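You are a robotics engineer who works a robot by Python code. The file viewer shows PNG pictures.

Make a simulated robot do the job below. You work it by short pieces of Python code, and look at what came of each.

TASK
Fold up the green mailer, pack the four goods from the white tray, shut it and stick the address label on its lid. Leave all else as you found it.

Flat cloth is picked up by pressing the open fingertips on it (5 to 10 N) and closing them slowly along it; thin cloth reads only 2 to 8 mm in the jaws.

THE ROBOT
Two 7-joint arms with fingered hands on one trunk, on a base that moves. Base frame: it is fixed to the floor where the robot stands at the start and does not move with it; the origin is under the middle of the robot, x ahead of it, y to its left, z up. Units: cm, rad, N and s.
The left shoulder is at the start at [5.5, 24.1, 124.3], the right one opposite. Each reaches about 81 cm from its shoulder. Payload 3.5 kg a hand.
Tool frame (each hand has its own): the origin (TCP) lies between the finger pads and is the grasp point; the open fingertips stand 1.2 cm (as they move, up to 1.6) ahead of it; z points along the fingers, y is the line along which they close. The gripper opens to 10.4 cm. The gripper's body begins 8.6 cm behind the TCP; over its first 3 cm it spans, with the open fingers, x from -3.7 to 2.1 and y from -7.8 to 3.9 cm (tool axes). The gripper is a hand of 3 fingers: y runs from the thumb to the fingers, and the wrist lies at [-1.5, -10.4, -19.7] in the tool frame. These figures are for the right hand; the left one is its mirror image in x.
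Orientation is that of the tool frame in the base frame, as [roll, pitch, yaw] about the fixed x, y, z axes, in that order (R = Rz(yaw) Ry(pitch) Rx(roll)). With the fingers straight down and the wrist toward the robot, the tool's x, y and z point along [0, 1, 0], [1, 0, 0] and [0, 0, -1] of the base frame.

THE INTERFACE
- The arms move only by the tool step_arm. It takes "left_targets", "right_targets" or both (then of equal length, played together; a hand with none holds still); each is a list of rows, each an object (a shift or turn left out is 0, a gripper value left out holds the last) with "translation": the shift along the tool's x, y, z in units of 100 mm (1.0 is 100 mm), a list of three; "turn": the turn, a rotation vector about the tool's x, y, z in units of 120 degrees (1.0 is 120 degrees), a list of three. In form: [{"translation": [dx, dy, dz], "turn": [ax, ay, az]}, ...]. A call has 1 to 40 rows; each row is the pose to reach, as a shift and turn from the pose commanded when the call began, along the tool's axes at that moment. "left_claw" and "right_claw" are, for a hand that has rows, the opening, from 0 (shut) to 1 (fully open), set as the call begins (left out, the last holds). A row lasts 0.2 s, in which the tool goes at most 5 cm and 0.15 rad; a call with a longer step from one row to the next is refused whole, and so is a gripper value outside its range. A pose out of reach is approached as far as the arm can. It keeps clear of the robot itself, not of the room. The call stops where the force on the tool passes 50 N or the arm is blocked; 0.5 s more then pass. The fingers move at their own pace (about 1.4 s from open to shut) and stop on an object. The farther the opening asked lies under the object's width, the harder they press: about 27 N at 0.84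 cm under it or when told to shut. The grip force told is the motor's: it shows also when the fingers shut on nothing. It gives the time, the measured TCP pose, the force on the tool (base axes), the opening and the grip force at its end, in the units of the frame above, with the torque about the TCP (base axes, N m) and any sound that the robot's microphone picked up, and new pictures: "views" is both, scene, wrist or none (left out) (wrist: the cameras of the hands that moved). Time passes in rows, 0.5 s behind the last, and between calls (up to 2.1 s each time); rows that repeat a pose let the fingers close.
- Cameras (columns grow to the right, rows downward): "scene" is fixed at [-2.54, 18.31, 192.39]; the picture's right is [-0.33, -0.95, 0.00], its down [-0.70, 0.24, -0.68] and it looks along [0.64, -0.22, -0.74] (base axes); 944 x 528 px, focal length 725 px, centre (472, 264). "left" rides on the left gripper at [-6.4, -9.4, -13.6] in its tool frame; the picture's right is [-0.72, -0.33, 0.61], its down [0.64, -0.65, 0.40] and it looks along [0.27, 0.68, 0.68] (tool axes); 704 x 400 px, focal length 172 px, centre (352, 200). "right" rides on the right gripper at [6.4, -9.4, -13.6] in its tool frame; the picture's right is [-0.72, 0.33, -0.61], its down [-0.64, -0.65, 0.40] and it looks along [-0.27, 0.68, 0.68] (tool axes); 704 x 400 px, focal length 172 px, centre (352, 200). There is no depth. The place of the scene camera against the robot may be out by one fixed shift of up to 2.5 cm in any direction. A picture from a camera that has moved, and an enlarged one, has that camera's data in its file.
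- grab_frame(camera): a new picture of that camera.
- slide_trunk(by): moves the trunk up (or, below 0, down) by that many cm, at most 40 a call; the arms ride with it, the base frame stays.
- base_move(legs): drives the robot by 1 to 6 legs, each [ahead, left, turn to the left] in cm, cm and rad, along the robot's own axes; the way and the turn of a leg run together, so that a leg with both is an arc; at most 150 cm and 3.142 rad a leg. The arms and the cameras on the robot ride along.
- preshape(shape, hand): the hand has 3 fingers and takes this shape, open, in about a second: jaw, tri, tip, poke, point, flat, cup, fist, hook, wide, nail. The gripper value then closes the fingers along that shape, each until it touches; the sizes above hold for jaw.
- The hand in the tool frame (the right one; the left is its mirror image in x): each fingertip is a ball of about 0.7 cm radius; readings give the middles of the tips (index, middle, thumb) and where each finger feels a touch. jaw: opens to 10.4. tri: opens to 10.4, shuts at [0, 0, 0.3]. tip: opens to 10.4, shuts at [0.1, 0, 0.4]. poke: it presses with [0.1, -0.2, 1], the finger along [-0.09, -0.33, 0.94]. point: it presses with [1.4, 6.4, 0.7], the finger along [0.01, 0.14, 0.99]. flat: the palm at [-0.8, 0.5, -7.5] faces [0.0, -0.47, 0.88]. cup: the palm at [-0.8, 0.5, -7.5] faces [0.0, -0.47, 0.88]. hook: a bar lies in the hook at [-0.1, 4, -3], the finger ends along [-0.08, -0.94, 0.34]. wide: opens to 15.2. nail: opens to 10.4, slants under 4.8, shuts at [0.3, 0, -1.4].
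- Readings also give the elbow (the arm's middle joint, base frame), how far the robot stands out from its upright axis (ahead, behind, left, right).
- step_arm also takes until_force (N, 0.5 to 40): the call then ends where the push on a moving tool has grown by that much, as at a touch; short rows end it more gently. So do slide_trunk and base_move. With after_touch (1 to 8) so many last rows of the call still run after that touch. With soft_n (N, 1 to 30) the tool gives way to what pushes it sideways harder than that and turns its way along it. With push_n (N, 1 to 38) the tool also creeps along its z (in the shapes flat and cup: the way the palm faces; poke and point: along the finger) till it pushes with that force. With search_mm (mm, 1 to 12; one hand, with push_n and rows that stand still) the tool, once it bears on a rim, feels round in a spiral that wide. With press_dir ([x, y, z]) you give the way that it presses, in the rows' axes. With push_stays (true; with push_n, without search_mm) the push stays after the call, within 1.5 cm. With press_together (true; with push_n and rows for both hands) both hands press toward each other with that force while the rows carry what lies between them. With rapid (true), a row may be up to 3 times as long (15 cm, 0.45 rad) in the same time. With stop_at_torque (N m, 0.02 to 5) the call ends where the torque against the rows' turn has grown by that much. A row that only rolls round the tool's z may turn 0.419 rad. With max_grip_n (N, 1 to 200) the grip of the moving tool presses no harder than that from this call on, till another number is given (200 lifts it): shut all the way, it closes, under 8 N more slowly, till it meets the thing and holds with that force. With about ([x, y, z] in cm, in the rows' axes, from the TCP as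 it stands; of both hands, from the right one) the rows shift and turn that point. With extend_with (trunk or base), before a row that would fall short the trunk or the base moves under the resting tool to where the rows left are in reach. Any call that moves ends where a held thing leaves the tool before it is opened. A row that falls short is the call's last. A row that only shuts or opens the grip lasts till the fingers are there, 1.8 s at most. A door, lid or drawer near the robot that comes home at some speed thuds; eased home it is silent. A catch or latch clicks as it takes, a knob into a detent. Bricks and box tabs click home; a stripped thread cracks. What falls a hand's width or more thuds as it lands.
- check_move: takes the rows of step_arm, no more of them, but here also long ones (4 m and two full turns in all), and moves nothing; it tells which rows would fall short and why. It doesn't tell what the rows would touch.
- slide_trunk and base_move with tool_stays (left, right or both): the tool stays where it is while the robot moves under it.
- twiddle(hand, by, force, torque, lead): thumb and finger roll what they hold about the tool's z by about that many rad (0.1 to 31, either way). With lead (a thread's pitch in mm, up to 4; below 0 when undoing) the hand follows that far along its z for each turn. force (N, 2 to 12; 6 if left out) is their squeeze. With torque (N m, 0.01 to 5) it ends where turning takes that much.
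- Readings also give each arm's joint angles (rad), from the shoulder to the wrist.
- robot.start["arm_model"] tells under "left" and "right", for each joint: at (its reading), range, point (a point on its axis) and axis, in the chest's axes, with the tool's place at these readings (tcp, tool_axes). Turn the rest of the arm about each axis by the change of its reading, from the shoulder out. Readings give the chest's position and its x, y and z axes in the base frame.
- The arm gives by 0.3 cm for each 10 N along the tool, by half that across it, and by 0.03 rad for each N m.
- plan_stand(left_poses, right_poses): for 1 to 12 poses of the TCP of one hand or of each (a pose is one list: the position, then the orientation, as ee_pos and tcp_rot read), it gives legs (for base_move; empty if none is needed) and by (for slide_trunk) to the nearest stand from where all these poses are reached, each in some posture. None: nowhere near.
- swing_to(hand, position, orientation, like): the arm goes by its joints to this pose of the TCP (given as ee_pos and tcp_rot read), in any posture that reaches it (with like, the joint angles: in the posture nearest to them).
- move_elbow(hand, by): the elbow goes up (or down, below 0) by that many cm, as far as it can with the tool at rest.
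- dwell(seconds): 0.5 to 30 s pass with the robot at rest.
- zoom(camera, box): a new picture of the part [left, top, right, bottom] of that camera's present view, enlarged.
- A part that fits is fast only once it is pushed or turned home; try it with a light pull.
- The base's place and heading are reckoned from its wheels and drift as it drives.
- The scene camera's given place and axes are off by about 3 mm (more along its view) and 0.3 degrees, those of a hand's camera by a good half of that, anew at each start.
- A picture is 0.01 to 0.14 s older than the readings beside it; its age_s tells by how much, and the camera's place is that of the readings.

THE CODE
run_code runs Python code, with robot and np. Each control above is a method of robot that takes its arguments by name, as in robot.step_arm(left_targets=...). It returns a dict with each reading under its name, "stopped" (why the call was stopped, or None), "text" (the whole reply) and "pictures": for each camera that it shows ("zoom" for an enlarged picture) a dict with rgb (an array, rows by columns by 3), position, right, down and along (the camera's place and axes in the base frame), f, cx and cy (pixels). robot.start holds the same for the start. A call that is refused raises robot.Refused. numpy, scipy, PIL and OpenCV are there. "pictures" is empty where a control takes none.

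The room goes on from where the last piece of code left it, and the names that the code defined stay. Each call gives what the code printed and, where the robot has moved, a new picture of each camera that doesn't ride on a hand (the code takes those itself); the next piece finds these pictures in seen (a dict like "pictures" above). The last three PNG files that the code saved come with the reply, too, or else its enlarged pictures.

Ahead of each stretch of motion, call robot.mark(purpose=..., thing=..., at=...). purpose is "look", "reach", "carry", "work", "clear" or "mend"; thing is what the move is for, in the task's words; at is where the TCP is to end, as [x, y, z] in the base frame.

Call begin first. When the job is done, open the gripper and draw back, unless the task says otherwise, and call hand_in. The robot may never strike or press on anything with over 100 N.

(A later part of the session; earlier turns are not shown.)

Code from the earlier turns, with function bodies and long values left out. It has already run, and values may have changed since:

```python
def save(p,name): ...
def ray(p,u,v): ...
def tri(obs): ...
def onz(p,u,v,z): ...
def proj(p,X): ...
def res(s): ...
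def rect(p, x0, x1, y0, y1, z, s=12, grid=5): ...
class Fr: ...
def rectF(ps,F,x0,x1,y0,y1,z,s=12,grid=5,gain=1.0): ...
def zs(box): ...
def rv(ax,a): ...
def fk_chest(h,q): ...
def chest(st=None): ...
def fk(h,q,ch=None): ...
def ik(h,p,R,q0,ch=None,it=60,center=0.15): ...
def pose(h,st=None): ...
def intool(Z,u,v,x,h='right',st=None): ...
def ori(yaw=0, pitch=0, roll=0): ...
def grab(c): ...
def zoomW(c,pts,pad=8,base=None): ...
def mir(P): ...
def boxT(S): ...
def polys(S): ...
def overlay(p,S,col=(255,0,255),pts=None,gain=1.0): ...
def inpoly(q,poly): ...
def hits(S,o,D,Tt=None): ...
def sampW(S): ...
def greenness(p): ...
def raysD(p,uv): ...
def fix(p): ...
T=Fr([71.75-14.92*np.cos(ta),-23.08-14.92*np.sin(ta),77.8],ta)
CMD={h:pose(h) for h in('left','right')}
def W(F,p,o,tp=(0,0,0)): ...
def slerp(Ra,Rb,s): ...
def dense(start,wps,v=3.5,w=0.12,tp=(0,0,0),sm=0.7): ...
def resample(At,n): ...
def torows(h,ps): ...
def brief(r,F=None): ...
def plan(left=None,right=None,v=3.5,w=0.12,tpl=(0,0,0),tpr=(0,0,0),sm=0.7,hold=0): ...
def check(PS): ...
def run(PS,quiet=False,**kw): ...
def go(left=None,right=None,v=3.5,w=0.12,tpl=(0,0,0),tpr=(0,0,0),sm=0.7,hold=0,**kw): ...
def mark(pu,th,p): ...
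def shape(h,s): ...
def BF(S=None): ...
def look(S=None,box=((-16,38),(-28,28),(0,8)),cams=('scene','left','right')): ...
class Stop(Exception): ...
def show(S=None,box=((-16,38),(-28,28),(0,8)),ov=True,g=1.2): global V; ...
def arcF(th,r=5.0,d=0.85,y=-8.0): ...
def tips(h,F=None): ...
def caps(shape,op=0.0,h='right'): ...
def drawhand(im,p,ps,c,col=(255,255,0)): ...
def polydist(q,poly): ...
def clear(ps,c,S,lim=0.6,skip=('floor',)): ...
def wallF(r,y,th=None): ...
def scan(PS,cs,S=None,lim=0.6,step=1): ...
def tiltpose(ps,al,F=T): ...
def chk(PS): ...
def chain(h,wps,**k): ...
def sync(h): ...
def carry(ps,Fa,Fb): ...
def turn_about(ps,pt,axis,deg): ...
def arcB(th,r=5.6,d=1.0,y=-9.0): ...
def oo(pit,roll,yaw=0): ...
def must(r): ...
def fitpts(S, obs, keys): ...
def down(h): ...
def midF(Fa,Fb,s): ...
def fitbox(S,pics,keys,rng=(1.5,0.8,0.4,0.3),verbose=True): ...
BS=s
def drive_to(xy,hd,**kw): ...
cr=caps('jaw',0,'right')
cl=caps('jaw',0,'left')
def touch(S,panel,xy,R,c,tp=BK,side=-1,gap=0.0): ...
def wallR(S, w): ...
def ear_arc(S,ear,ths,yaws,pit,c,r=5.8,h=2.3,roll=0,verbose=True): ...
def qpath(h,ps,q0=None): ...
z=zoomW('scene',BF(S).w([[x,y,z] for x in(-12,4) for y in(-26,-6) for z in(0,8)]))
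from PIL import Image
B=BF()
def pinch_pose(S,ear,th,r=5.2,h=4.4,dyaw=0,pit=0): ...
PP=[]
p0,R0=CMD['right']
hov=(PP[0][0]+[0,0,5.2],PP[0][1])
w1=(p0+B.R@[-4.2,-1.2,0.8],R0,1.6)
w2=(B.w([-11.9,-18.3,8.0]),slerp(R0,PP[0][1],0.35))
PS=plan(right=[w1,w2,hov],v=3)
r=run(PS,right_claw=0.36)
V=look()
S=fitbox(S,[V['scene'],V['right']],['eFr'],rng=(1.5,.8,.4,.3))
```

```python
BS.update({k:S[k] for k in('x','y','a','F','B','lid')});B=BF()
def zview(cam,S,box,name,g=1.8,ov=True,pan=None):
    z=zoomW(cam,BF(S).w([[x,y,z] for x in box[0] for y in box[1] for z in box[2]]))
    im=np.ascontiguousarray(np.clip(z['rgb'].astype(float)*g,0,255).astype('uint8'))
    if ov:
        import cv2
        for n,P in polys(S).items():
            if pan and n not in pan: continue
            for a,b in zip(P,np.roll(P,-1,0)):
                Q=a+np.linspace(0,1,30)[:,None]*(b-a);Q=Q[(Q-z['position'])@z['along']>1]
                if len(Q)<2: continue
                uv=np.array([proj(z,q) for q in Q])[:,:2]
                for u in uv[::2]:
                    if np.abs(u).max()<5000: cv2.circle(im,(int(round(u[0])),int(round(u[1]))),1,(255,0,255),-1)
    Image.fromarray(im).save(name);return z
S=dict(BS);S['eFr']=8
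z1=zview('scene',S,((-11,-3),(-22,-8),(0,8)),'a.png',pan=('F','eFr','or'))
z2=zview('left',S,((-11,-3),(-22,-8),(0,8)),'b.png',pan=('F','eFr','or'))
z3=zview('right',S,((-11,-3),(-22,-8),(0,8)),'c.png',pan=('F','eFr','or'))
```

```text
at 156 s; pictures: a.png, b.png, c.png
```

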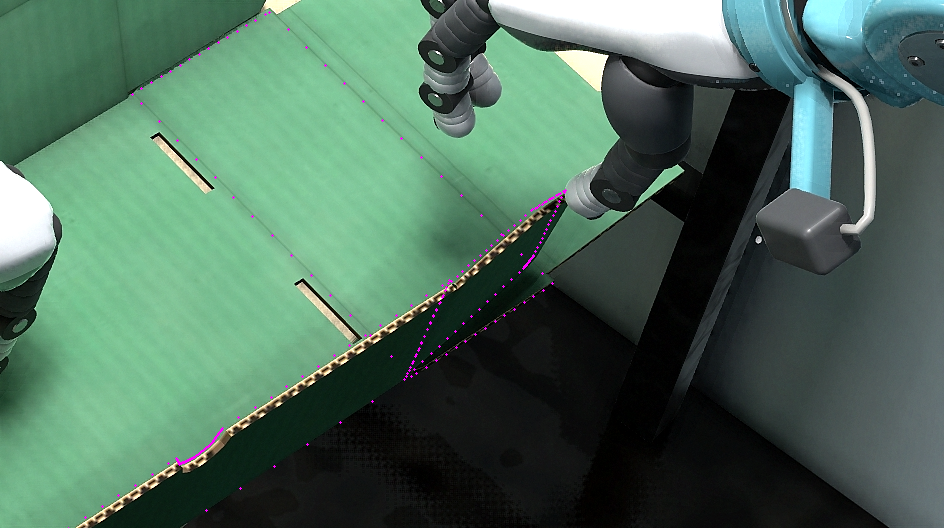

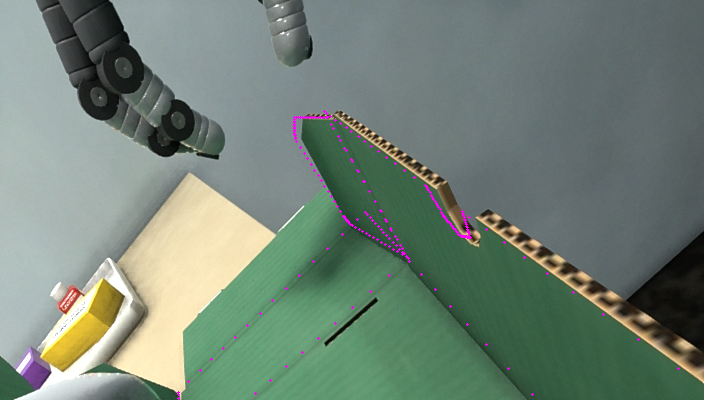

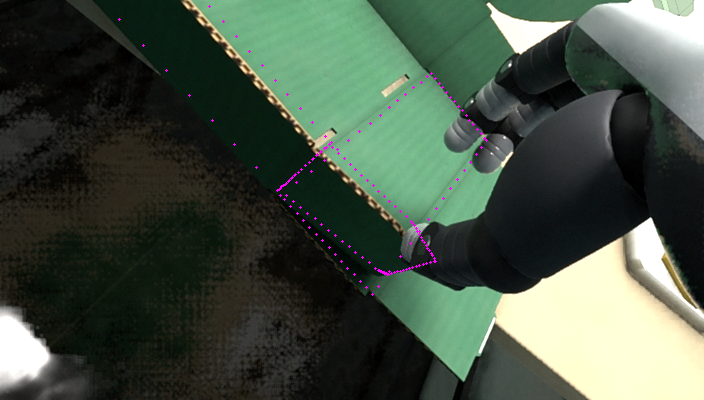

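```python
BS['eFr']=8
def pinch_pose(S,ear,th,r=5.2,h=4.4,dyaw=0,pit=0,off=-0.1):
    S2=dict(S);S2[ear]=th;Rp,t=boxT(S2)[ear];w=ear[1];sx=1 if w=='B' else -1;sy=1 if ear[2]=='l' else -1
    p=Rp@np.array([sx*(7.95+h),sy*(11.8+r),off])+t
    R=wallR(S,w)@ori(-sy*th+dyaw,pit,0)
    return (p,R),S2
PP=[]
for th,f in[(8,85.5),(22,83),(40,82),(60,82),(85,83),(110,84),(124,85),(136,85)]:
    S=dict(BS);S['F']=f;PP.append(pinch_pose(S,'eFr',th,r=5.0,h=4.3)[0])
g=PP[0]
PS=plan(right=[(g[0]+g[1]@[0,0,-3.5],g[1]),g],v=2)
for ps in PS['right']: print(B.l(ps[0]).round(1),clear(ps,caps('jaw',3.65),BS,1.0))
mark('reach','front right ear of the mailer',g[0])
r=run(PS,quiet=True); must(r)
r=run({'right':[g]},right_claw=0,max_grip_n=18); must(r)
mark('work','front right ear of the mailer',PP[4][0])
r=go(right=PP[1:5],v=1.5,w=0.13); must(r)
S=dict(BS);S.update(eFr=85,F=83)
show(S)
```

```text
[ -7.3 -16.9   9.5] {}
[ -7.9 -16.8   8. ] {}
[ -7.8 -16.8   6.4] {}
[ -7.7 -16.8   4.8] {}
[ -7.7 -16.8   4.5] {}
t 160.0 stopped: None
left tcp [8.84 8.11 1.14] err [0.44 0.19 0.82] rot 0.012 F [ 7.2   2.55 28.1 ] open 0.01 grip 27.4 q [1.016, 0.447, -0.862, 1.491, 1.307, -1.154, -0.677]
   tips [[8.35, 8.64, 1.01], [10.14, 8.03, 1.04], [9.06, 7.81, 1.24]]
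right tcp [-2.86 -9.01  4.32] err [ 0.11 -0.09 -0.14] rot 0.007 F [0.47 1.76 0.2 ] open 0.0 grip 18.0 q [0.475, 0.326, -0.459, 2.255, 0.206, -1.632, 0.38]
   tips [[-2.47, -8.49, 3.93], [-2.43, -10.14, 4.06], [-3.85, -9.05, 3.93]]
  > left_mean force: [5.78, 6.23, 28.99]
  > left_still pressing with: 30
  > left_touch: [-, [0.89, 0.1, 0.33], -]
  > right_mean force: [-0.23, 0.04, -0.1]
  > right_touch: [[0.55, -0.13, 0.39], [-1.09, -0.1, 0.38], [-0.08, -0.52, 0.22]]
  > right joints allow a turn about the tool's z of: [1.047, -4.014]
t 162.9 stopped: None
left tcp [8.83 8.09 1.14] err [0.43 0.17 0.82] rot 0.012 F [ 7.73  2.75 29.3 ] open 0.01 grip 26.7 q [1.016, 0.447, -0.862, 1.491, 1.307, -1.154, -0.677]
   tips [[8.34, 8.63, 1.01], [10.13, 8.02, 1.04], [9.05, 7.79, 1.24]]
right tcp [ 1.97 -5.12  5.  ] err [ 0.12  0.12 -0.  ] rot 0.006 F [-2.5   1.03 -2.  ] open 0.0 grip 18.3 q [0.925, 0.405, -0.627, 1.682, 1.201, -1.506, -0.845]
   tips [[1.46, -4.75, 4.53], [3.15, -5.26, 4.9], [1.7, -6.05, 4.66]]
  > left_still pressing with: 30
  > left_touch: [-, [0.89, -0.01, 0.44], -]
  > right_touch: [[0.66, -0.22, 0.46], [-1.08, -0.38, 0.25], [0.04, -0.6, 0.35]]
  > right joints allow a turn about the tool's z of: [2.443, -2.443]
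at 163 s; pictures: scene, a.png, b.png
```

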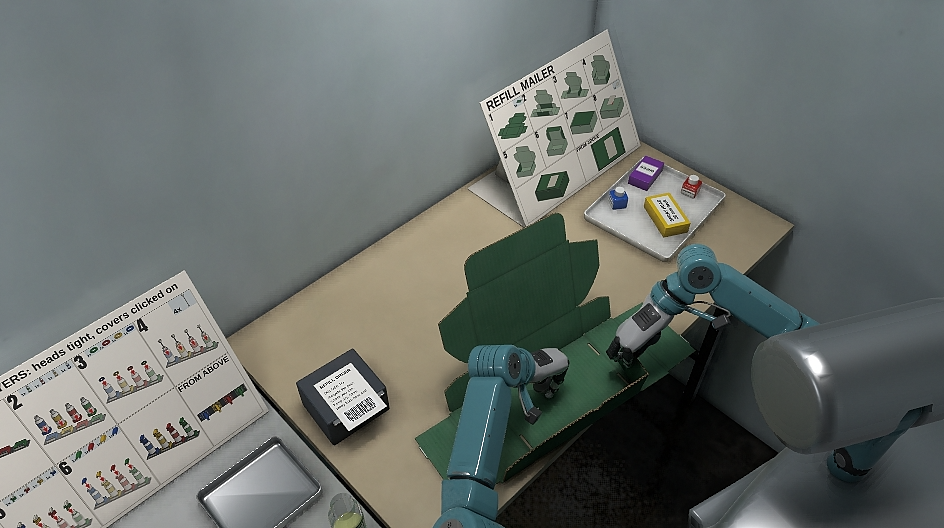

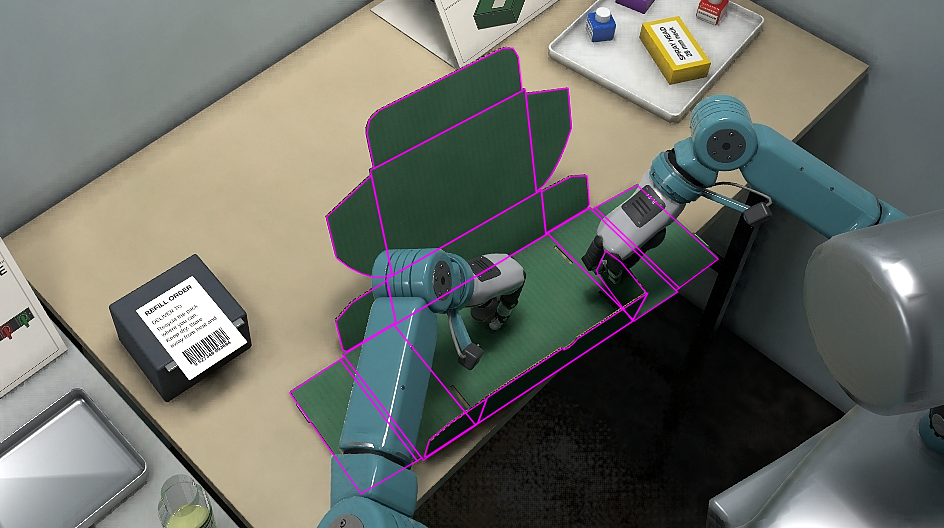

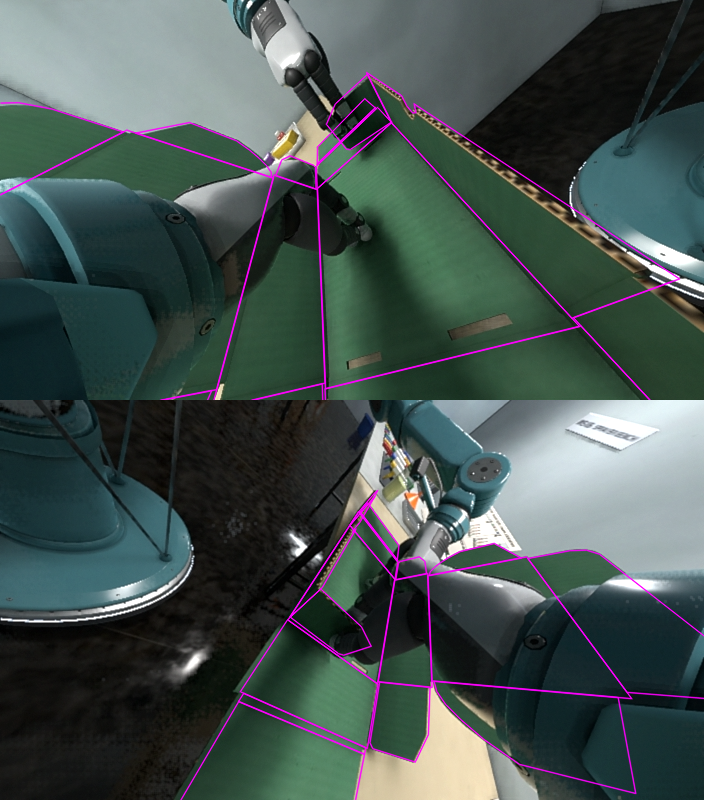

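```python
mark('work','front right ear of the mailer',PP[-1][0])
r=go(right=PP[5:],v=1.5,w=0.13); must(r)
print(r['right_ft_torque'])
r=robot.dwell(seconds=10); print(r['right_wrist_force'],r['right_ft_torque'])
S=dict(BS);S.update(eFr=136,F=85)
show(S)
```

```text
t 165.1 stopped: None
left tcp [8.83 8.09 1.14] err [0.43 0.17 0.82] rot 0.012 F [ 7.82  2.71 28.8 ] open 0.01 grip 27.1 q [1.016, 0.447, -0.862, 1.489, 1.307, -1.154, -0.679]
   tips [[8.34, 8.63, 1.01], [10.13, 8.02, 1.04], [9.05, 7.79, 1.24]]
right tcp [ 1.44 -1.04  4.62] err [ 0.15 -0.02 -0.1 ] rot 0.001 F [-2.95 -1.18 -2.2 ] open 0.0 grip 18.2 q [1.265, 0.213, -0.984, 1.218, 1.531, -1.765, -1.588]
   tips [[0.77, -1.25, 4.17], [2.3, -0.24, 4.44], [1.99, -1.87, 4.35]]
  > left_still pressing with: 30
  > left_touch: [-, [0.9, 0.06, 0.44], -]
  > right_touch: [[0.74, -0.12, 0.43], [-1.13, -0.25, 0.27], [-0.01, -0.52, 0.3]]
  > right joints allow a turn about the tool's z of: [3.142, -1.745]
[0.01, 0.04, -0.11]
[-1.6, -1.1, -3.4] [-0.01, 0.05, -0.11]
at 175 s; pictures: scene, a.png, b.png
```

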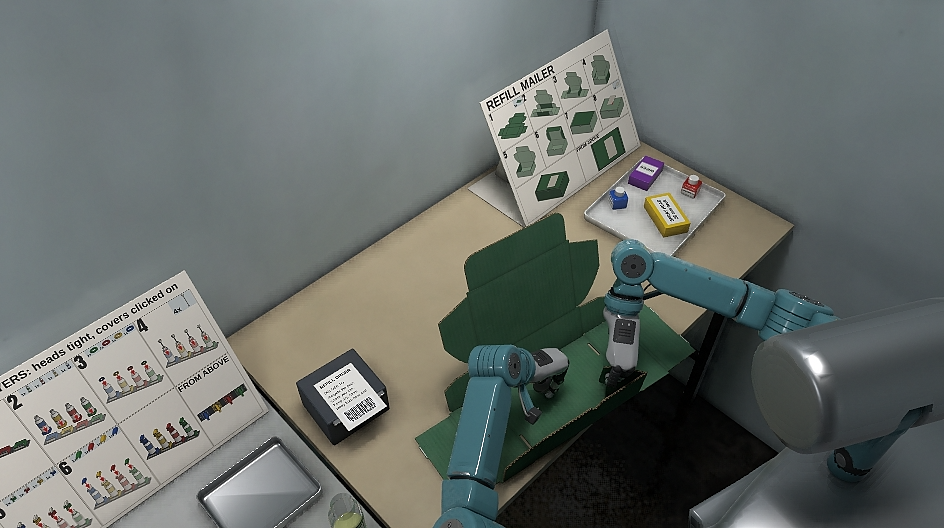

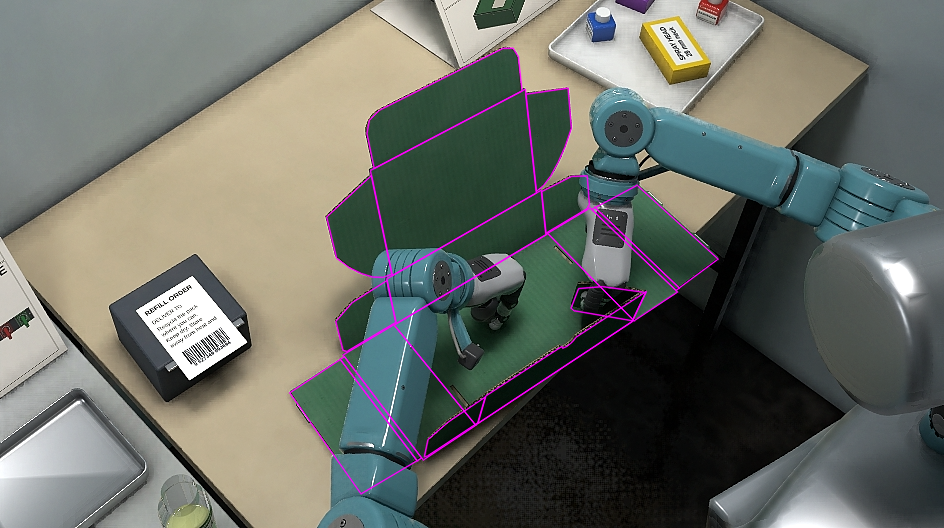

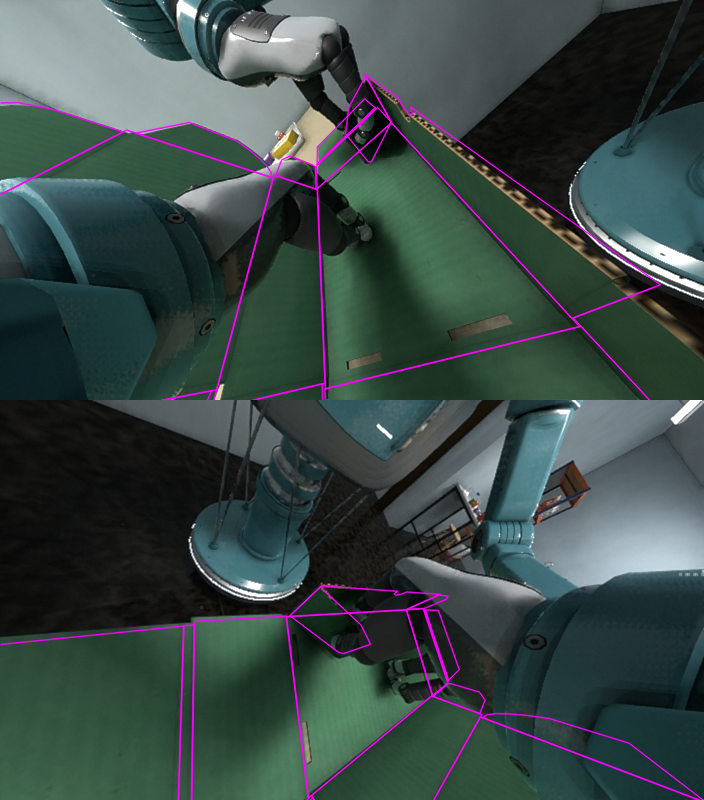

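```python
S1=dict(BS);S1['eFr']=80
op=5.0;cj=caps('jaw',op);TH=np.array([0,-op/2-0.75,0.35])
AB=[]
for th,bw,r_,h_,yw in[(-8,74,6.0,3.0,-4),(15,82,6.0,3.0,-4),(40,85,5.9,3.0,-4),(65,83,5.3,3.0,-2),(90,78,4.9,3.0,0),(112,76,4.9,3.0,0),(126,76,5.2,3.0,0),(137,76,5.8,3.0,0)]:
    S2=dict(S1);S2.update(eBr=th,B=bw)
    ps,info=touch(S2,'eBr',(7.95+h_,-(11.8+r_)),B.R@ori(yw,0,62),cj,tp=TH)
    AB.append(ps);print(th,B.l(ps[0]).round(1),B.l(ps[0]+ps[1]@TH).round(1),info,clear(ps,cj,S2,1.0,skip=('eBr',)))
qpath('right',AB)
```

```text
-8 [ 14.8 -18.    2.4] [ 11.6 -17.4   2.2] (np.float64(2.15), 11, [11.7, -19.3]) {'table': (0.4, 9)}
15 [ 11.3 -18.5   3.3] [  8.1 -17.9   3.1] (np.float64(1.31), 11, [11.8, -19.6]) {}
40 [  8.3 -17.4   3.6] [  5.1 -16.9   3.4] (np.float64(0.83), 12, [10.9, -17.7]) {}
65 [  7.1 -15.2   3.8] [  3.9 -14.8   3.7] (np.float64(0.83), 12, [10.9, -17.1]) {}
90 [  7.  -12.9   4.2] [  3.8 -12.6   4.1] (np.float64(0.83), 12, [10.9, -16.7]) {'B': (0.6, 7)}
112 [  6.4 -13.2   4.6] [  3.1 -12.9   4.4] (np.float64(3.14), 7, [13.0, -11.1]) {'B': (-0.0, 7)}
126 [  5.1 -12.9   4.9] [  1.9 -12.6   4.7] (np.float64(4.73), 7, [13.0, -12.2]) {'B': (0.1, 7)}
137 [  4.1 -11.7   5.1] [  0.9 -11.4   5. ] (np.float64(5.57), 7, [13.0, -13.7]) {'B': (0.7, 9), 'eFr': (0.3, 11)}
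   [ 2.97 -0.4  -0.94  0.03  1.43 -1.74 -3.  ] 76.85 2.042 0.0 wristT [  5. -29.  10.]
   [ 2.97 -0.4  -0.75  0.03  1.6  -1.5  -3.  ] 82.3 2.012 0.0 wristT [  1. -29.  11.]
   [ 2.97 -0.4  -0.54  0.03  1.8  -1.78 -3.  ] 80.83 2.047 0.0 wristT [ -2. -27.  11.]
   [ 2.97 -0.4  -0.68  0.03  1.64 -2.01 -3.  ] 71.86 2.065 0.0 wristT [ -2. -25.  12.]
   [ 2.97 -0.4  -0.85  0.03  1.45 -1.82 -3.  ] 70.8 2.093 0.0 wristT [ -1. -24.  12.]
   [ 2.97 -0.4  -0.71  0.03  1.57 -1.55 -3.  ] 77.17 2.043 0.0 wristT [ -2. -24.  13.]
   [ 2.97 -0.4  -0.49  0.03  1.78 -1.77 -3.  ] 77.47 2.078 0.0 wristT [ -3. -23.  13.]
   [ 2.97 -0.4  -0.62  0.03  1.62 -2.01 -3.  ] 69.11 2.08 0.0 wristT [ -4. -22.  13.]
at 175 s; pictures: none, as the robot has not moved
```

```python
def sub(c,idx): m=np.isin(c[2],idx);return (c[0][m],c[1][m],c[2][m])
ct=sub(cj,[10,11,12]);AB=[]
for th,bw,r_,h_,yw in[(-8,74,6.0,3.3,-4),(15,82,6.0,3.0,-4),(40,85,5.9,2.9,-4),(65,83,5.3,2.8,-2),(90,78,4.9,2.8,0),(112,76,4.7,2.8,0),(126,76,5.0,2.8,0),(137,76,5.6,2.8,0)]:
    S2=dict(S1);S2.update(eBr=th,B=bw)
    ps,info=touch(S2,'eBr',(7.95+h_,-(11.8+r_)),B.R@ori(yw,0,62),ct,tp=TH)
    AB.append(ps);print(th,B.l(ps[0]).round(1),B.l(ps[0]+ps[1]@TH).round(1),info,clear(ps,cj,S2,1.2,skip=('eBr',)))
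S=dict(BS);S['F']=85
back=[PP[6],PP[5],pinch_pose(S,'eFr',86,r=5.0,h=4.3)[0]]
rel=back[-1]
tr=[(rel[0]+[0,0,5.5],rel[1]),(B.w([2,-21,10]),slerp(rel[1],AB[0][1],0.4)),(B.w([11,-24.5,7]),slerp(rel[1],AB[0][1],0.85)),(AB[0][0]+B.R@[0.2,-4.5,0.6],AB[0][1]),AB[0]]
C=chain('right',back+tr+AB[1:])
print(chk(C))
q=qpath('right',C['right'][::2])
```

```text
-8 [ 14.9 -18.    2.6] [ 11.7 -17.4   2.5] (np.float64(2.15), 11, [12.0, -19.3]) {'table': (0.7, 9)}
15 [ 11.3 -18.5   3.3] [  8.1 -17.9   3.1] (np.float64(1.31), 11, [11.8, -19.6]) {}
40 [  8.3 -17.4   3.5] [  5.1 -16.9   3.3] (np.float64(0.83), 12, [10.8, -17.7]) {}
65 [  7.1 -15.2   3.6] [  3.9 -14.8   3.5] (np.float64(0.83), 12, [10.7, -17.1]) {}
90 [  7.  -12.9   4.1] [  3.7 -12.6   3.9] (np.float64(0.83), 12, [10.8, -16.7]) {'B': (0.6, 7)}
112 [  7.3 -11.1   4.1] [  4.1 -10.8   4. ] (np.float64(0.83), 12, [10.8, -16.5]) {'B': (0.6, 7), 'dr': (1.1, 6)}
126 [ 7.5 -9.8  4.1] [ 4.2 -9.5  3.9] (np.float64(0.83), 12, [10.7, -16.8]) {'B': (0.6, 6), 'lid': (1.1, 7), 'dr': (0.3, 1)}
137 [ 7.6 -8.6  4.1] [ 4.3 -8.3  3.9] (np.float64(0.83), 12, [10.7, -17.4]) {'B': (0.2, 6), 'lid': (0.6, 6), 'dr': (-0.6, 1)}
every row is in reach
   [ 1.45  0.31 -1.33  1.24  1.82 -1.53 -1.58] 0.0 0.0 0.47 wristT [ 7. -9. 25.]
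   [ 1.42  0.4  -1.29  1.34  1.79 -1.41 -1.38] 0.0 0.0 0.6 wristT [  5. -11.  25.]
   [ 1.36  0.5  -1.23  1.47  1.71 -1.3  -1.16] 0.0 0.0 0.71 wristT [  3. -13.  25.]
   [ 1.3   0.58 -1.18  1.58  1.61 -1.19 -0.92] 0.0 0.0 0.81 wristT [  1. -15.  25.]
   [ 1.34  0.63 -1.16  1.66  1.59 -1.19 -0.74] 0.0 0.0 0.82 wristT [ -1. -15.  28.]
   [ 1.33  0.66 -1.07  1.6   1.68 -1.21 -0.7 ] 0.0 0.0 0.8 wristT [  0. -19.  29.]
   [ 1.25  0.68 -0.95  1.48  1.74 -1.21 -0.67] 0.0 0.0 0.79 wristT [  1. -24.  27.]
   [ 1.16  0.67 -0.8   1.36  1.77 -1.24 -0.62] 0.0 0.0 0.77 wristT [  1. -29.  26.]
   [ 1.1   0.62 -0.66  1.22  1.75 -1.25 -0.55] 0.0 0.0 0.76 wristT [  1. -32.  23.]
   [ 1.07  0.54 -0.53  1.07  1.71 -1.24 -0.46] 0.0 0.0 0.77 wristT [  2. -34.  21.]
   [ 1.06  0.46 -0.42  0.92  1.65 -1.21 -0.37] 0.0 0.0 0.8 wristT [  2. -35.  18.]
   [ 1.07  0.39 -0.3   0.78  1.59 -1.16 -0.28] 0.0 0.0 0.75 wristT [  2. -36.  16.]
   [ 1.13  0.26 -0.19  0.5   1.51 -1.04 -0.28] 0.0 0.0 0.46 wristT [  4. -34.  12.]
   [ 0.98  0.23 -0.24  0.78  1.45 -0.94 -0.07] 0.0 0.0 0.63 wristT [  4. -29.  11.]
   [ 0.73  0.35 -0.3   1.27  1.39 -0.89  0.22] 0.0 0.0 0.75 wristT [ -2. -26.  11.]
   [ 0.76  0.3  -0.45  1.3   1.34 -0.82  0.32] 0.0 0.0 0.7 wristT [ -0. -21.  12.]
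at 175 s; pictures: scene
```

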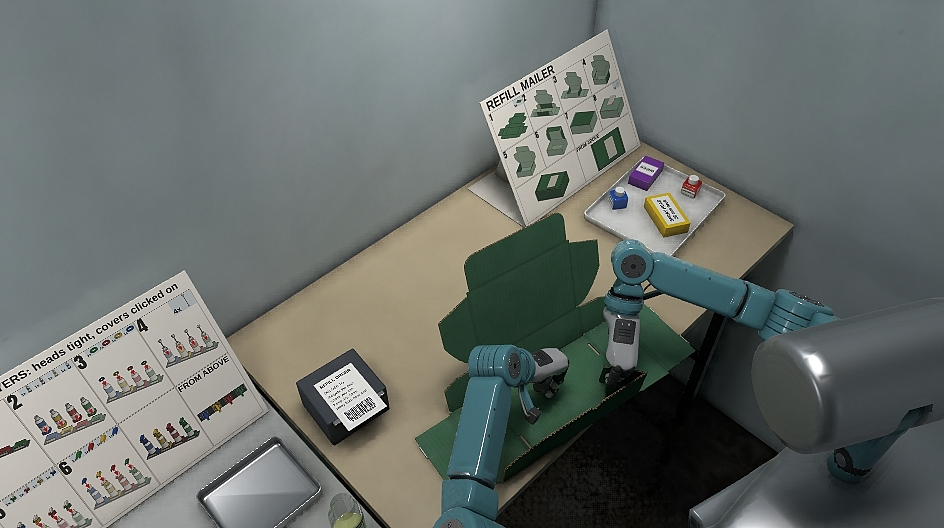

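```python
AB=[]
for th,bw,r_,h_,yw,ro in[(-8,74,6.0,3.4,-4,62),(15,82,6.0,3.0,-4,63),(40,85,5.9,2.9,-4,64),(65,83,5.3,2.7,-2,65),(90,78,4.9,2.5,0,67),(112,76,4.7,2.4,0,68),(126,76,4.9,2.4,0,69),(137,76,5.2,2.4,0,69)]:
    S2=dict(S1);S2.update(eBr=th,B=bw)
    ps,info=touch(S2,'eBr',(7.95+h_,-(11.8+r_)),B.R@ori(yw,0,ro),ct,tp=TH)
    AB.append(ps);print(th,B.l(ps[0]).round(1),clear(ps,cj,S2,1.5,skip=('eBr',)))
tr=[(rel[0]+[0,0,5.5],rel[1]),(B.w([2,-21,10]),slerp(rel[1],AB[0][1],0.4)),(B.w([11,-24.5,7]),slerp(rel[1],AB[0][1],0.85)),(AB[0][0]+B.R@[-0.2,-4.5,0.6],AB[0][1]),(AB[0][0]+B.R@[-0.3,0,0],AB[0][1],2.0)]
mark('work','front right ear of the mailer',rel[0])
r=go(right=back,v=1.8,w=0.14,quiet=True); must(r)
mark('clear','front right ear of the mailer',tr[0][0])
r=run({'right':[rel]},right_claw=op/10.4,max_grip_n=200,quiet=True); must(r)
PS=plan(right=tr,v=3.5,w=0.13); scan(PS,{'right':cj},S1,0.6)
mark('reach','back right ear of the mailer',tr[-1][0])
r=run(PS); must(r)
V=look()
S=fitbox(S1,[V['scene'],V['left']],['x','y','a','F','B','lid','eFr'],rng=(1.5,.8,.4,.3))
show(S)
```

```text
-8 [ 15.  -18.    2.7] {'table': (0.8, 9)}
15 [ 11.3 -18.5   3.3] {'table': (1.4, 9)}
40 [  8.3 -17.4   3.4] {}
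65 [  7.1 -15.2   3.5] {}
90 [  6.9 -13.    3.7] {'B': (0.6, 7)}
112 [  7.3 -11.1   3.7] {'B': (0.6, 7)}
126 [ 7.5 -9.9  3.7] {'B': (0.8, 7), 'dr': (1.5, 1)}
137 [ 7.8 -8.9  3.6] {'B': (0.8, 6), 'lid': (1.4, 6), 'dr': (0.8, 1)}
t 184.2 stopped: None
left tcp [8.8  8.08 1.14] err [0.4  0.15 0.82] rot 0.012 F [ 7.27  3.18 28.6 ] open 0.01 grip 26.6 q [1.016, 0.447, -0.862, 1.489, 1.309, -1.154, -0.677]
   tips [[8.31, 8.61, 1.01], [10.1, 8.0, 1.04], [9.02, 7.75, 1.31]]
right tcp [ 18.93 -13.61   2.65] err [ 0.06  0.2  -0.1 ] rot 0.001 F [0.44 0.24 0.  ] open 5.06 grip 0.0 q [1.044, 0.243, -0.367, 0.665, 1.6, -0.881, -0.138]
   tips [[22.16, -13.78, 3.05], [22.03, -14.62, 1.59], [15.8, -12.6, 2.46]]
  > left_still pressing with: 30
  > left_touch: [-, [0.86, 0.04, 0.39], -]
  > right joints allow a turn about the tool's z of: [1.222, -0.175]
{'x': 62.25, 'y': -20.51, 'a': 15.03, 'F': 86.05, 'B': 73.16, 'lid': -0.03, 'eFr': 89.5} n [349, 118] med 0.06
at 184 s; pictures: scene, a.png, b.png
```

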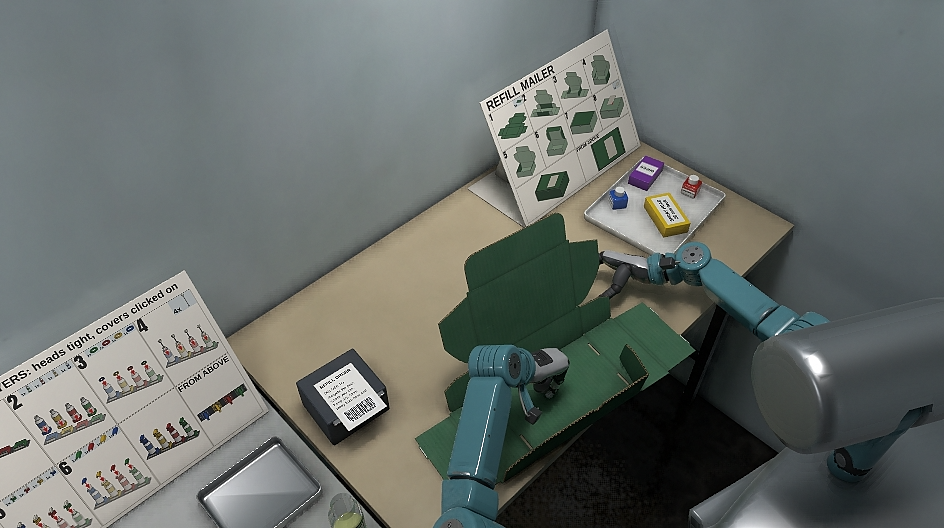

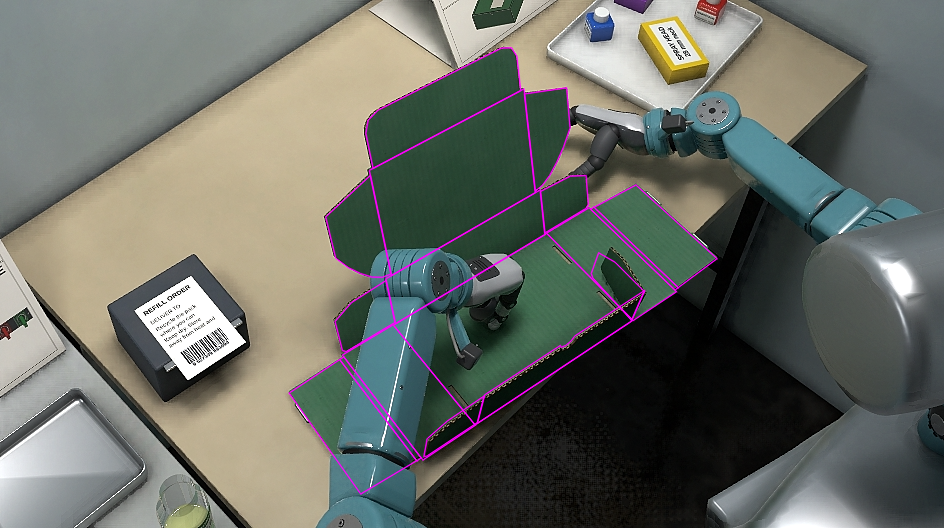

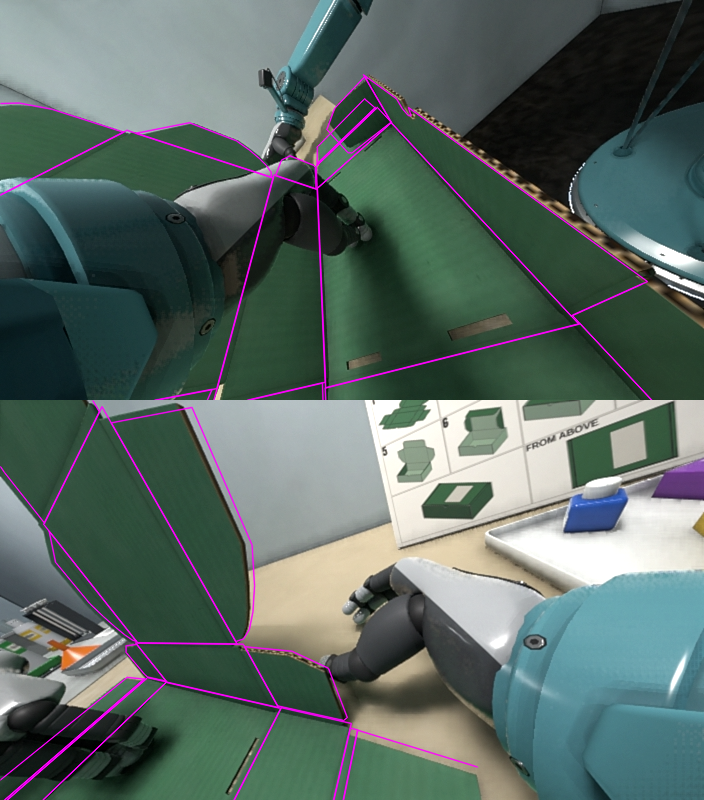

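```python
VG=[grab('right')]
BS.update({k:S[k] for k in('x','y','a','F','B','lid')});BS['eFr']=77
mark('work','back right ear of the mailer',AB[3][0])
r=go(right=AB[1:4],v=1.0,until_force=9)
S=dict(BS);S.update(eBr=65,B=83)
V=look()
S=fitbox(S,[V['scene']],['x','y','a','B','lid'],rng=(3,1.5,.8,.4,.3))
show(S)
```

```text
t 188.4 stopped: None
left tcp [8.85 8.06 1.14] err [0.45 0.14 0.82] rot 0.011 F [ 6.57  2.61 28.3 ] open 0.01 grip 26.4 q [1.014, 0.445, -0.862, 1.487, 1.309, -1.152, -0.681]
   tips [[8.36, 8.6, 1.01], [10.15, 7.99, 1.04], [9.07, 7.63, 1.3]]
right tcp [12.05 -9.79  3.32] err [ 0.19  0.05 -0.18] rot 0.005 F [ 0.29 -0.57  1.3 ] open 5.12 grip 0.0 q [0.74, 0.401, -0.422, 1.246, 1.564, -0.808, 0.168]
   tips [[15.28, -9.85, 3.75], [15.2, -10.62, 2.25], [8.73, -8.87, 3.25]]
  > left_still pressing with: 30
  > left_touch: [-, [0.86, -0.04, 0.4], -]
  > right_touch: [-, -, [0.4, -3.87, 1.22]]
  > right joints allow a turn about the tool's z of: [1.92, -0.698]
{'x': 62.24, 'y': -20.49, 'a': 14.95, 'B': 74.89, 'lid': 0.34} n [333] med 0.055
at 188 s; pictures: scene, a.png, b.png
```

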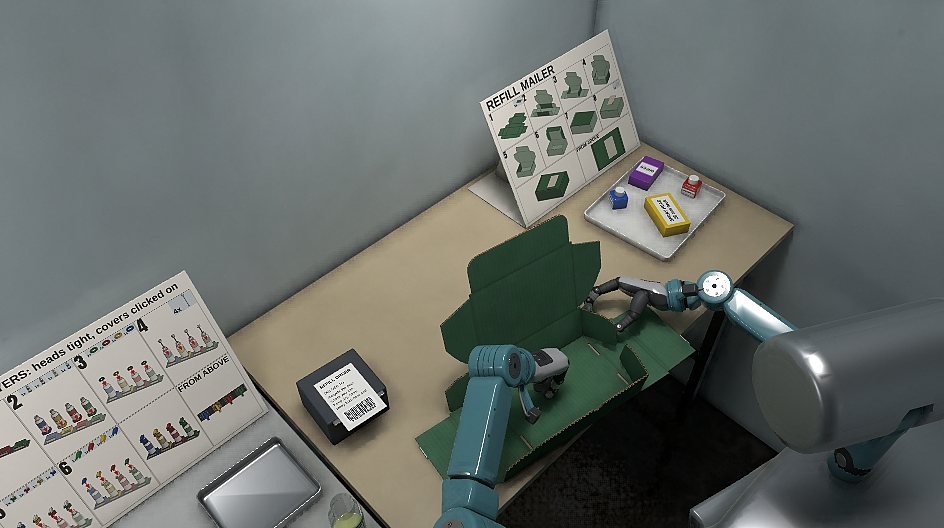

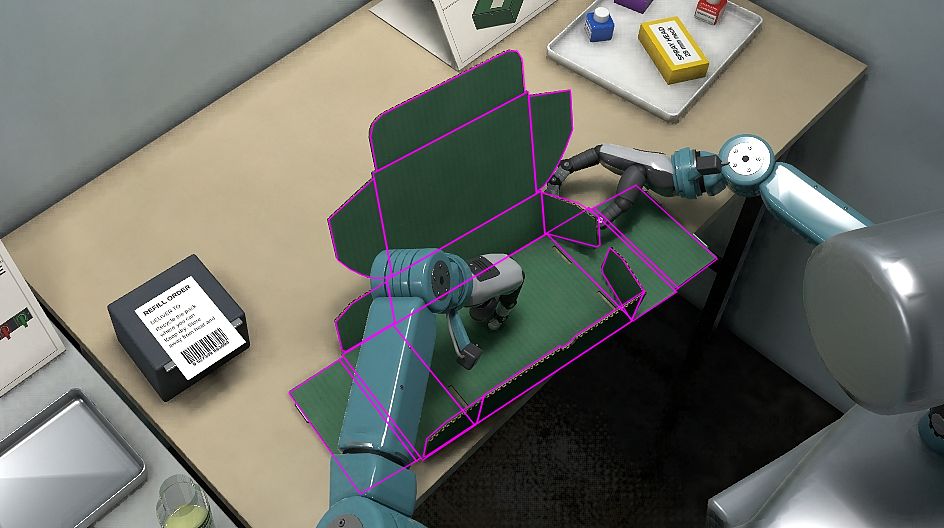

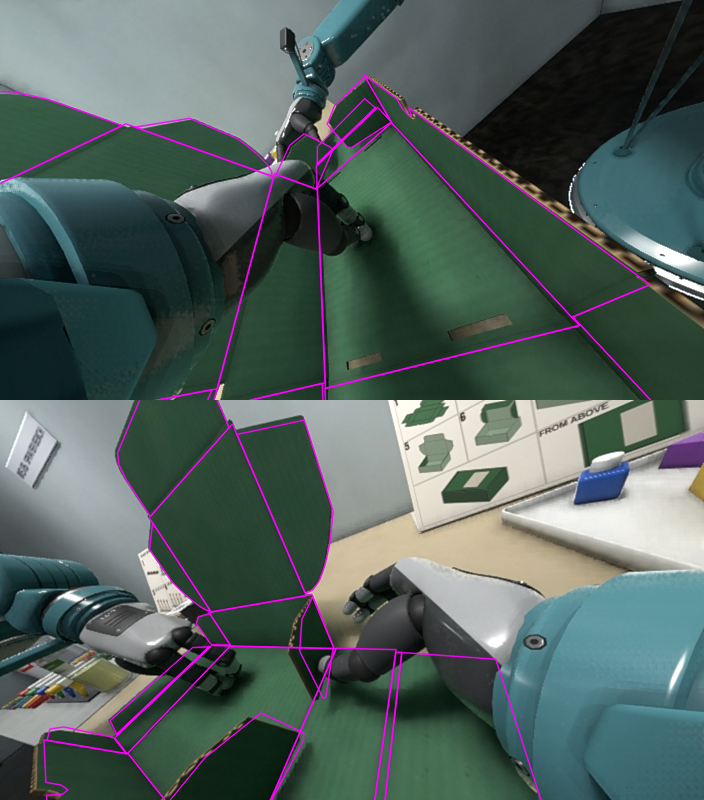

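```python
VG.append(grab('right'))
mark('work','back right ear of the mailer',AB[-1][0])
r=go(right=AB[4:],v=1.0,until_force=9)
S=dict(BS);S.update(eBr=135,B=75)
V=look()
S=fitbox(S,[V['scene']],['x','y','a','B','lid'],rng=(1.5,.8,.4,.3))
show(S)
z1=zview('scene',S,((-3,12),(-18,-4),(0,8)),'c.png',pan=('B','eBr'))
```

```text
t 191.9 stopped: None
left tcp [8.85 8.06 1.14] err [0.45 0.14 0.82] rot 0.012 F [ 6.76  2.31 28.6 ] open 0.01 grip 27.5 q [1.014, 0.445, -0.862, 1.487, 1.309, -1.152, -0.681]
   tips [[8.36, 8.6, 1.01], [10.15, 7.99, 1.04], [9.07, 7.63, 1.3]]
right tcp [13.72 -3.86  3.44] err [ 0.17 -0.16 -0.15] rot 0.006 F [-0.32 -0.95  0.2 ] open 5.08 grip 0.1 q [0.764, 0.276, -0.459, 1.185, 1.548, -0.77, 0.157]
   tips [[16.95, -3.84, 3.9], [16.91, -4.52, 2.36], [10.62, -3.04, 3.4]]
  > left_still pressing with: 30
  > left_touch: [-, [0.9, -0.08, 0.44], -]
  > right_touch: [-, -, [0.03, -2.79, 0.79]]
  > right joints allow a turn about the tool's z of: [1.745, -0.698]
{'x': 62.25, 'y': -20.48, 'a': 14.97, 'B': 69.86, 'lid': -0.1} n [347] med 0.051
at 192 s; pictures: scene, a.png, b.png, c.png
```

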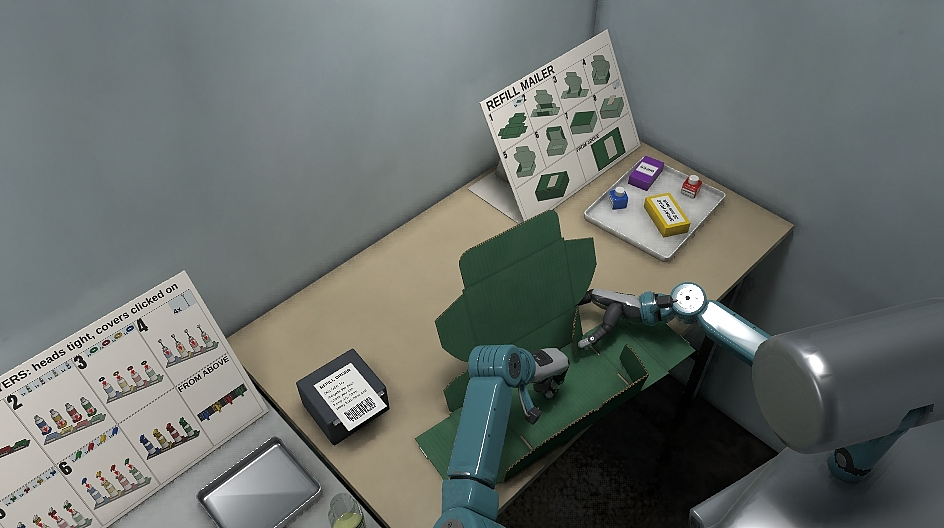

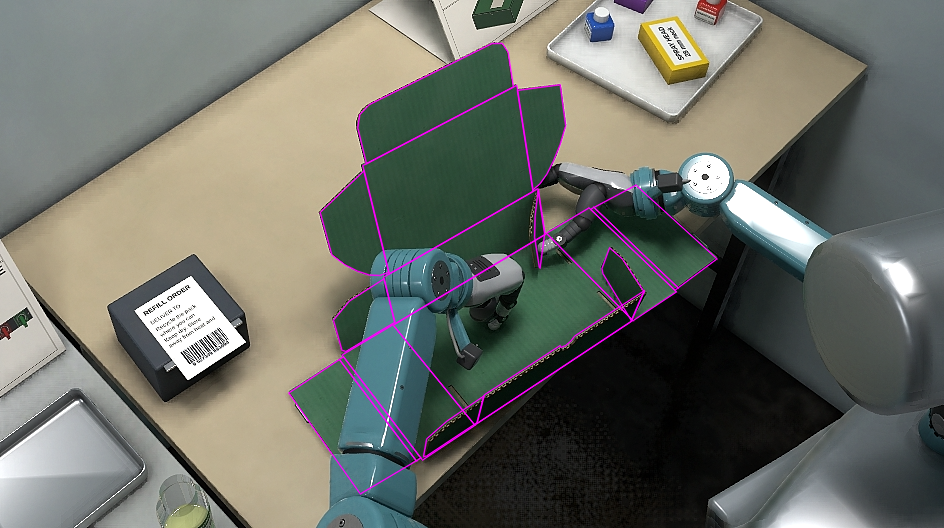

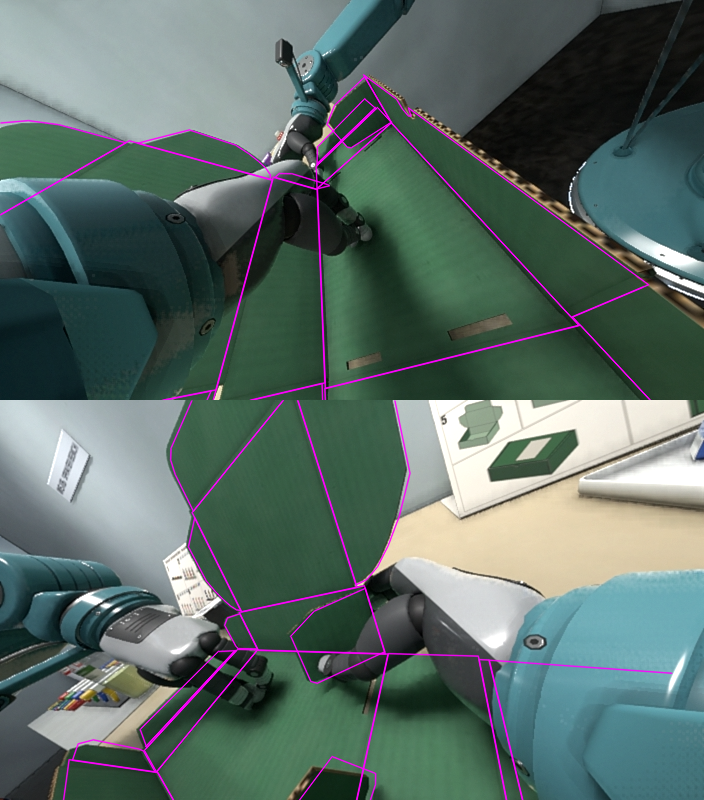

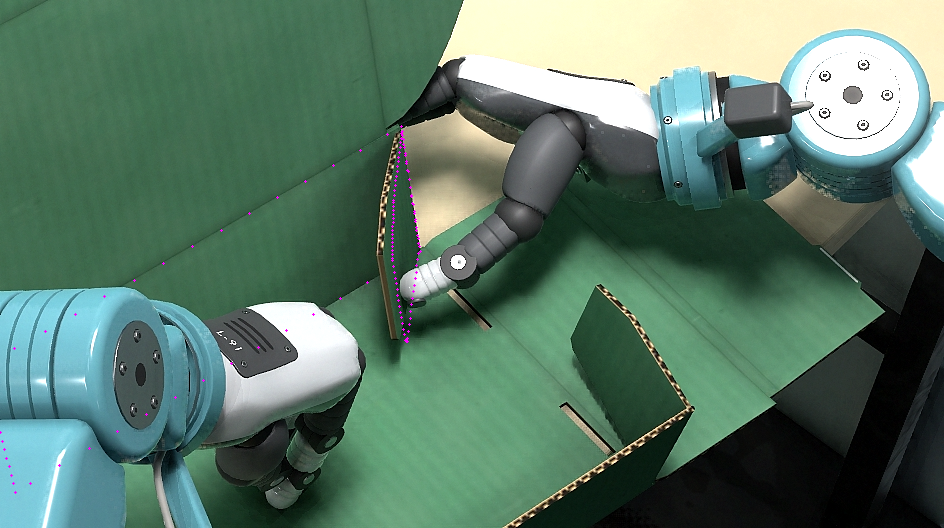

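```python
VG.append(grab('right'))
S1=dict(BS);S1.update(eBr=82,eFr=77)
co=caps('jaw',10.4);cfi=sub(co,[6,7,8,9]);FT=np.array([-0.25,5.9,0.4])
AS=[]
for o,x,yw,pt,ef in[(0,-5.9,65,74,77),(15,-5.9,67,72,77),(35,-5.0,73,66,80),(55,-3.0,80,58,84),(75,-1.5,86,50,88),(90,-1.0,90,44,90)]:
    S2=dict(S1);S2.update({'or':o,'eFr':ef,'eBr':max(82,ef)})
    ps,info=touch(S2,'ir',(x,-25.3),B.R@ori(yw,pt,0),cfi,tp=FT)
    AS.append(ps);print(o,B.l(ps[0]).round(1),B.l(ps[0]+ps[1]@FT).round(1),info,clear(ps,co,S2,1.5,skip=('ir',)))
st=(AS[0][0]+[0,0,-1.0],AS[0][1])
pre=(st[0]+B.R@[-2.2,-4.6,0],st[1])
R0=CMD['right'][1]
tr=[AB[5],AB[4]+(2.0,),(B.w([6,-19,4.5]),R0),(B.w([0,-27,7]),slerp(R0,st[1],0.3)),(B.w([-9.5,-33.5,4]),slerp(R0,st[1],0.75)),(pre[0]+[0,0,2],pre[1]),pre,st+(2.0,)]
PS=plan(right=tr,tpr=(0,0,0),v=3.5,w=0.13)
for i,ps in enumerate(PS['right']): print(i,B.l(ps[0]).round(1),clear(ps,cj if i<7 else co,S1,1.2))
print(chk(chain('right',tr+AS)))
```

```text
0 [ -7.  -27.1  -6.2] [ -5.9 -25.4  -0.7] (np.float64(0.8), 7, [-6.6, -24.9]) {'table': (1.2, 9)}
15 [ -7.  -27.1  -2.8] [ -5.9 -25.2   2.7] (np.float64(0.89), 7, [-6.7, -24.9]) {}
35 [ -6.  -26.1   1.7] [ -5.  -23.6   6.9] (np.float64(0.98), 7, [-5.8, -25.0]) {}
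55 [ -3.8 -23.9   5.6] [ -3.  -20.5  10.4] (np.float64(0.95), 7, [-3.8, -25.2]) {'table': (0.6, 12)}
75 [ -2.  -20.5   8.4] [ -1.5 -16.5  12.6] (np.float64(0.89), 7, [-2.3, -25.2]) {}
90 [ -1.3 -17.6   9.5] [ -1.  -13.   13.3] (np.float64(0.86), 7, [-1.8, -25.3]) {}
0 [ 7.5 -9.8  3.6] {'B': (0.6, 7), 'eBr': (-1.0, 11)}
1 [  7.1 -12.3   3.7] {'B': (0.2, 7), 'eBr': (-0.8, 12)}
2 [  6.6 -15.    4. ] {}
3 [  6.1 -18.3   4.4] {}
4 [  4.6 -20.8   5.1] {}
5 [  3.  -23.1   5.8] {}
6 [  1.3 -25.3   6.5] {}
7 [ -0.4 -27.3   6.8] {}
8 [ -2.2 -28.5   6.3] {}
9 [ -4.  -29.7   5.7] {}
10 [ -5.8 -31.    5.2] {}
11 [ -7.6 -32.2   4.6] {}
12 [ -9.2 -33.3   3.8] {}
13 [ -9.4 -32.9   1.1] {}
14 [ -9.3 -32.3  -2. ] {}
15 [ -9.2 -31.8  -5.2] {}
16 [ -8.8 -31.   -7.2] {}
17 [ -8.  -29.3  -7.2] {'ir': (1.0, 7)}
18 [ -7.2 -27.6  -7.2] {'ir': (1.0, 7)}
19 [ -7.  -27.1  -7.2] {'ir': (1.0, 7), 'table': (1.2, 9)}
right hand would fall short: row 16, 17, 18, 19, 20 (row 16: the arm is stretched; short by 1.0 cm and 0.035 rad; another posture of the arm reaches t
at 192 s; pictures: scene
```

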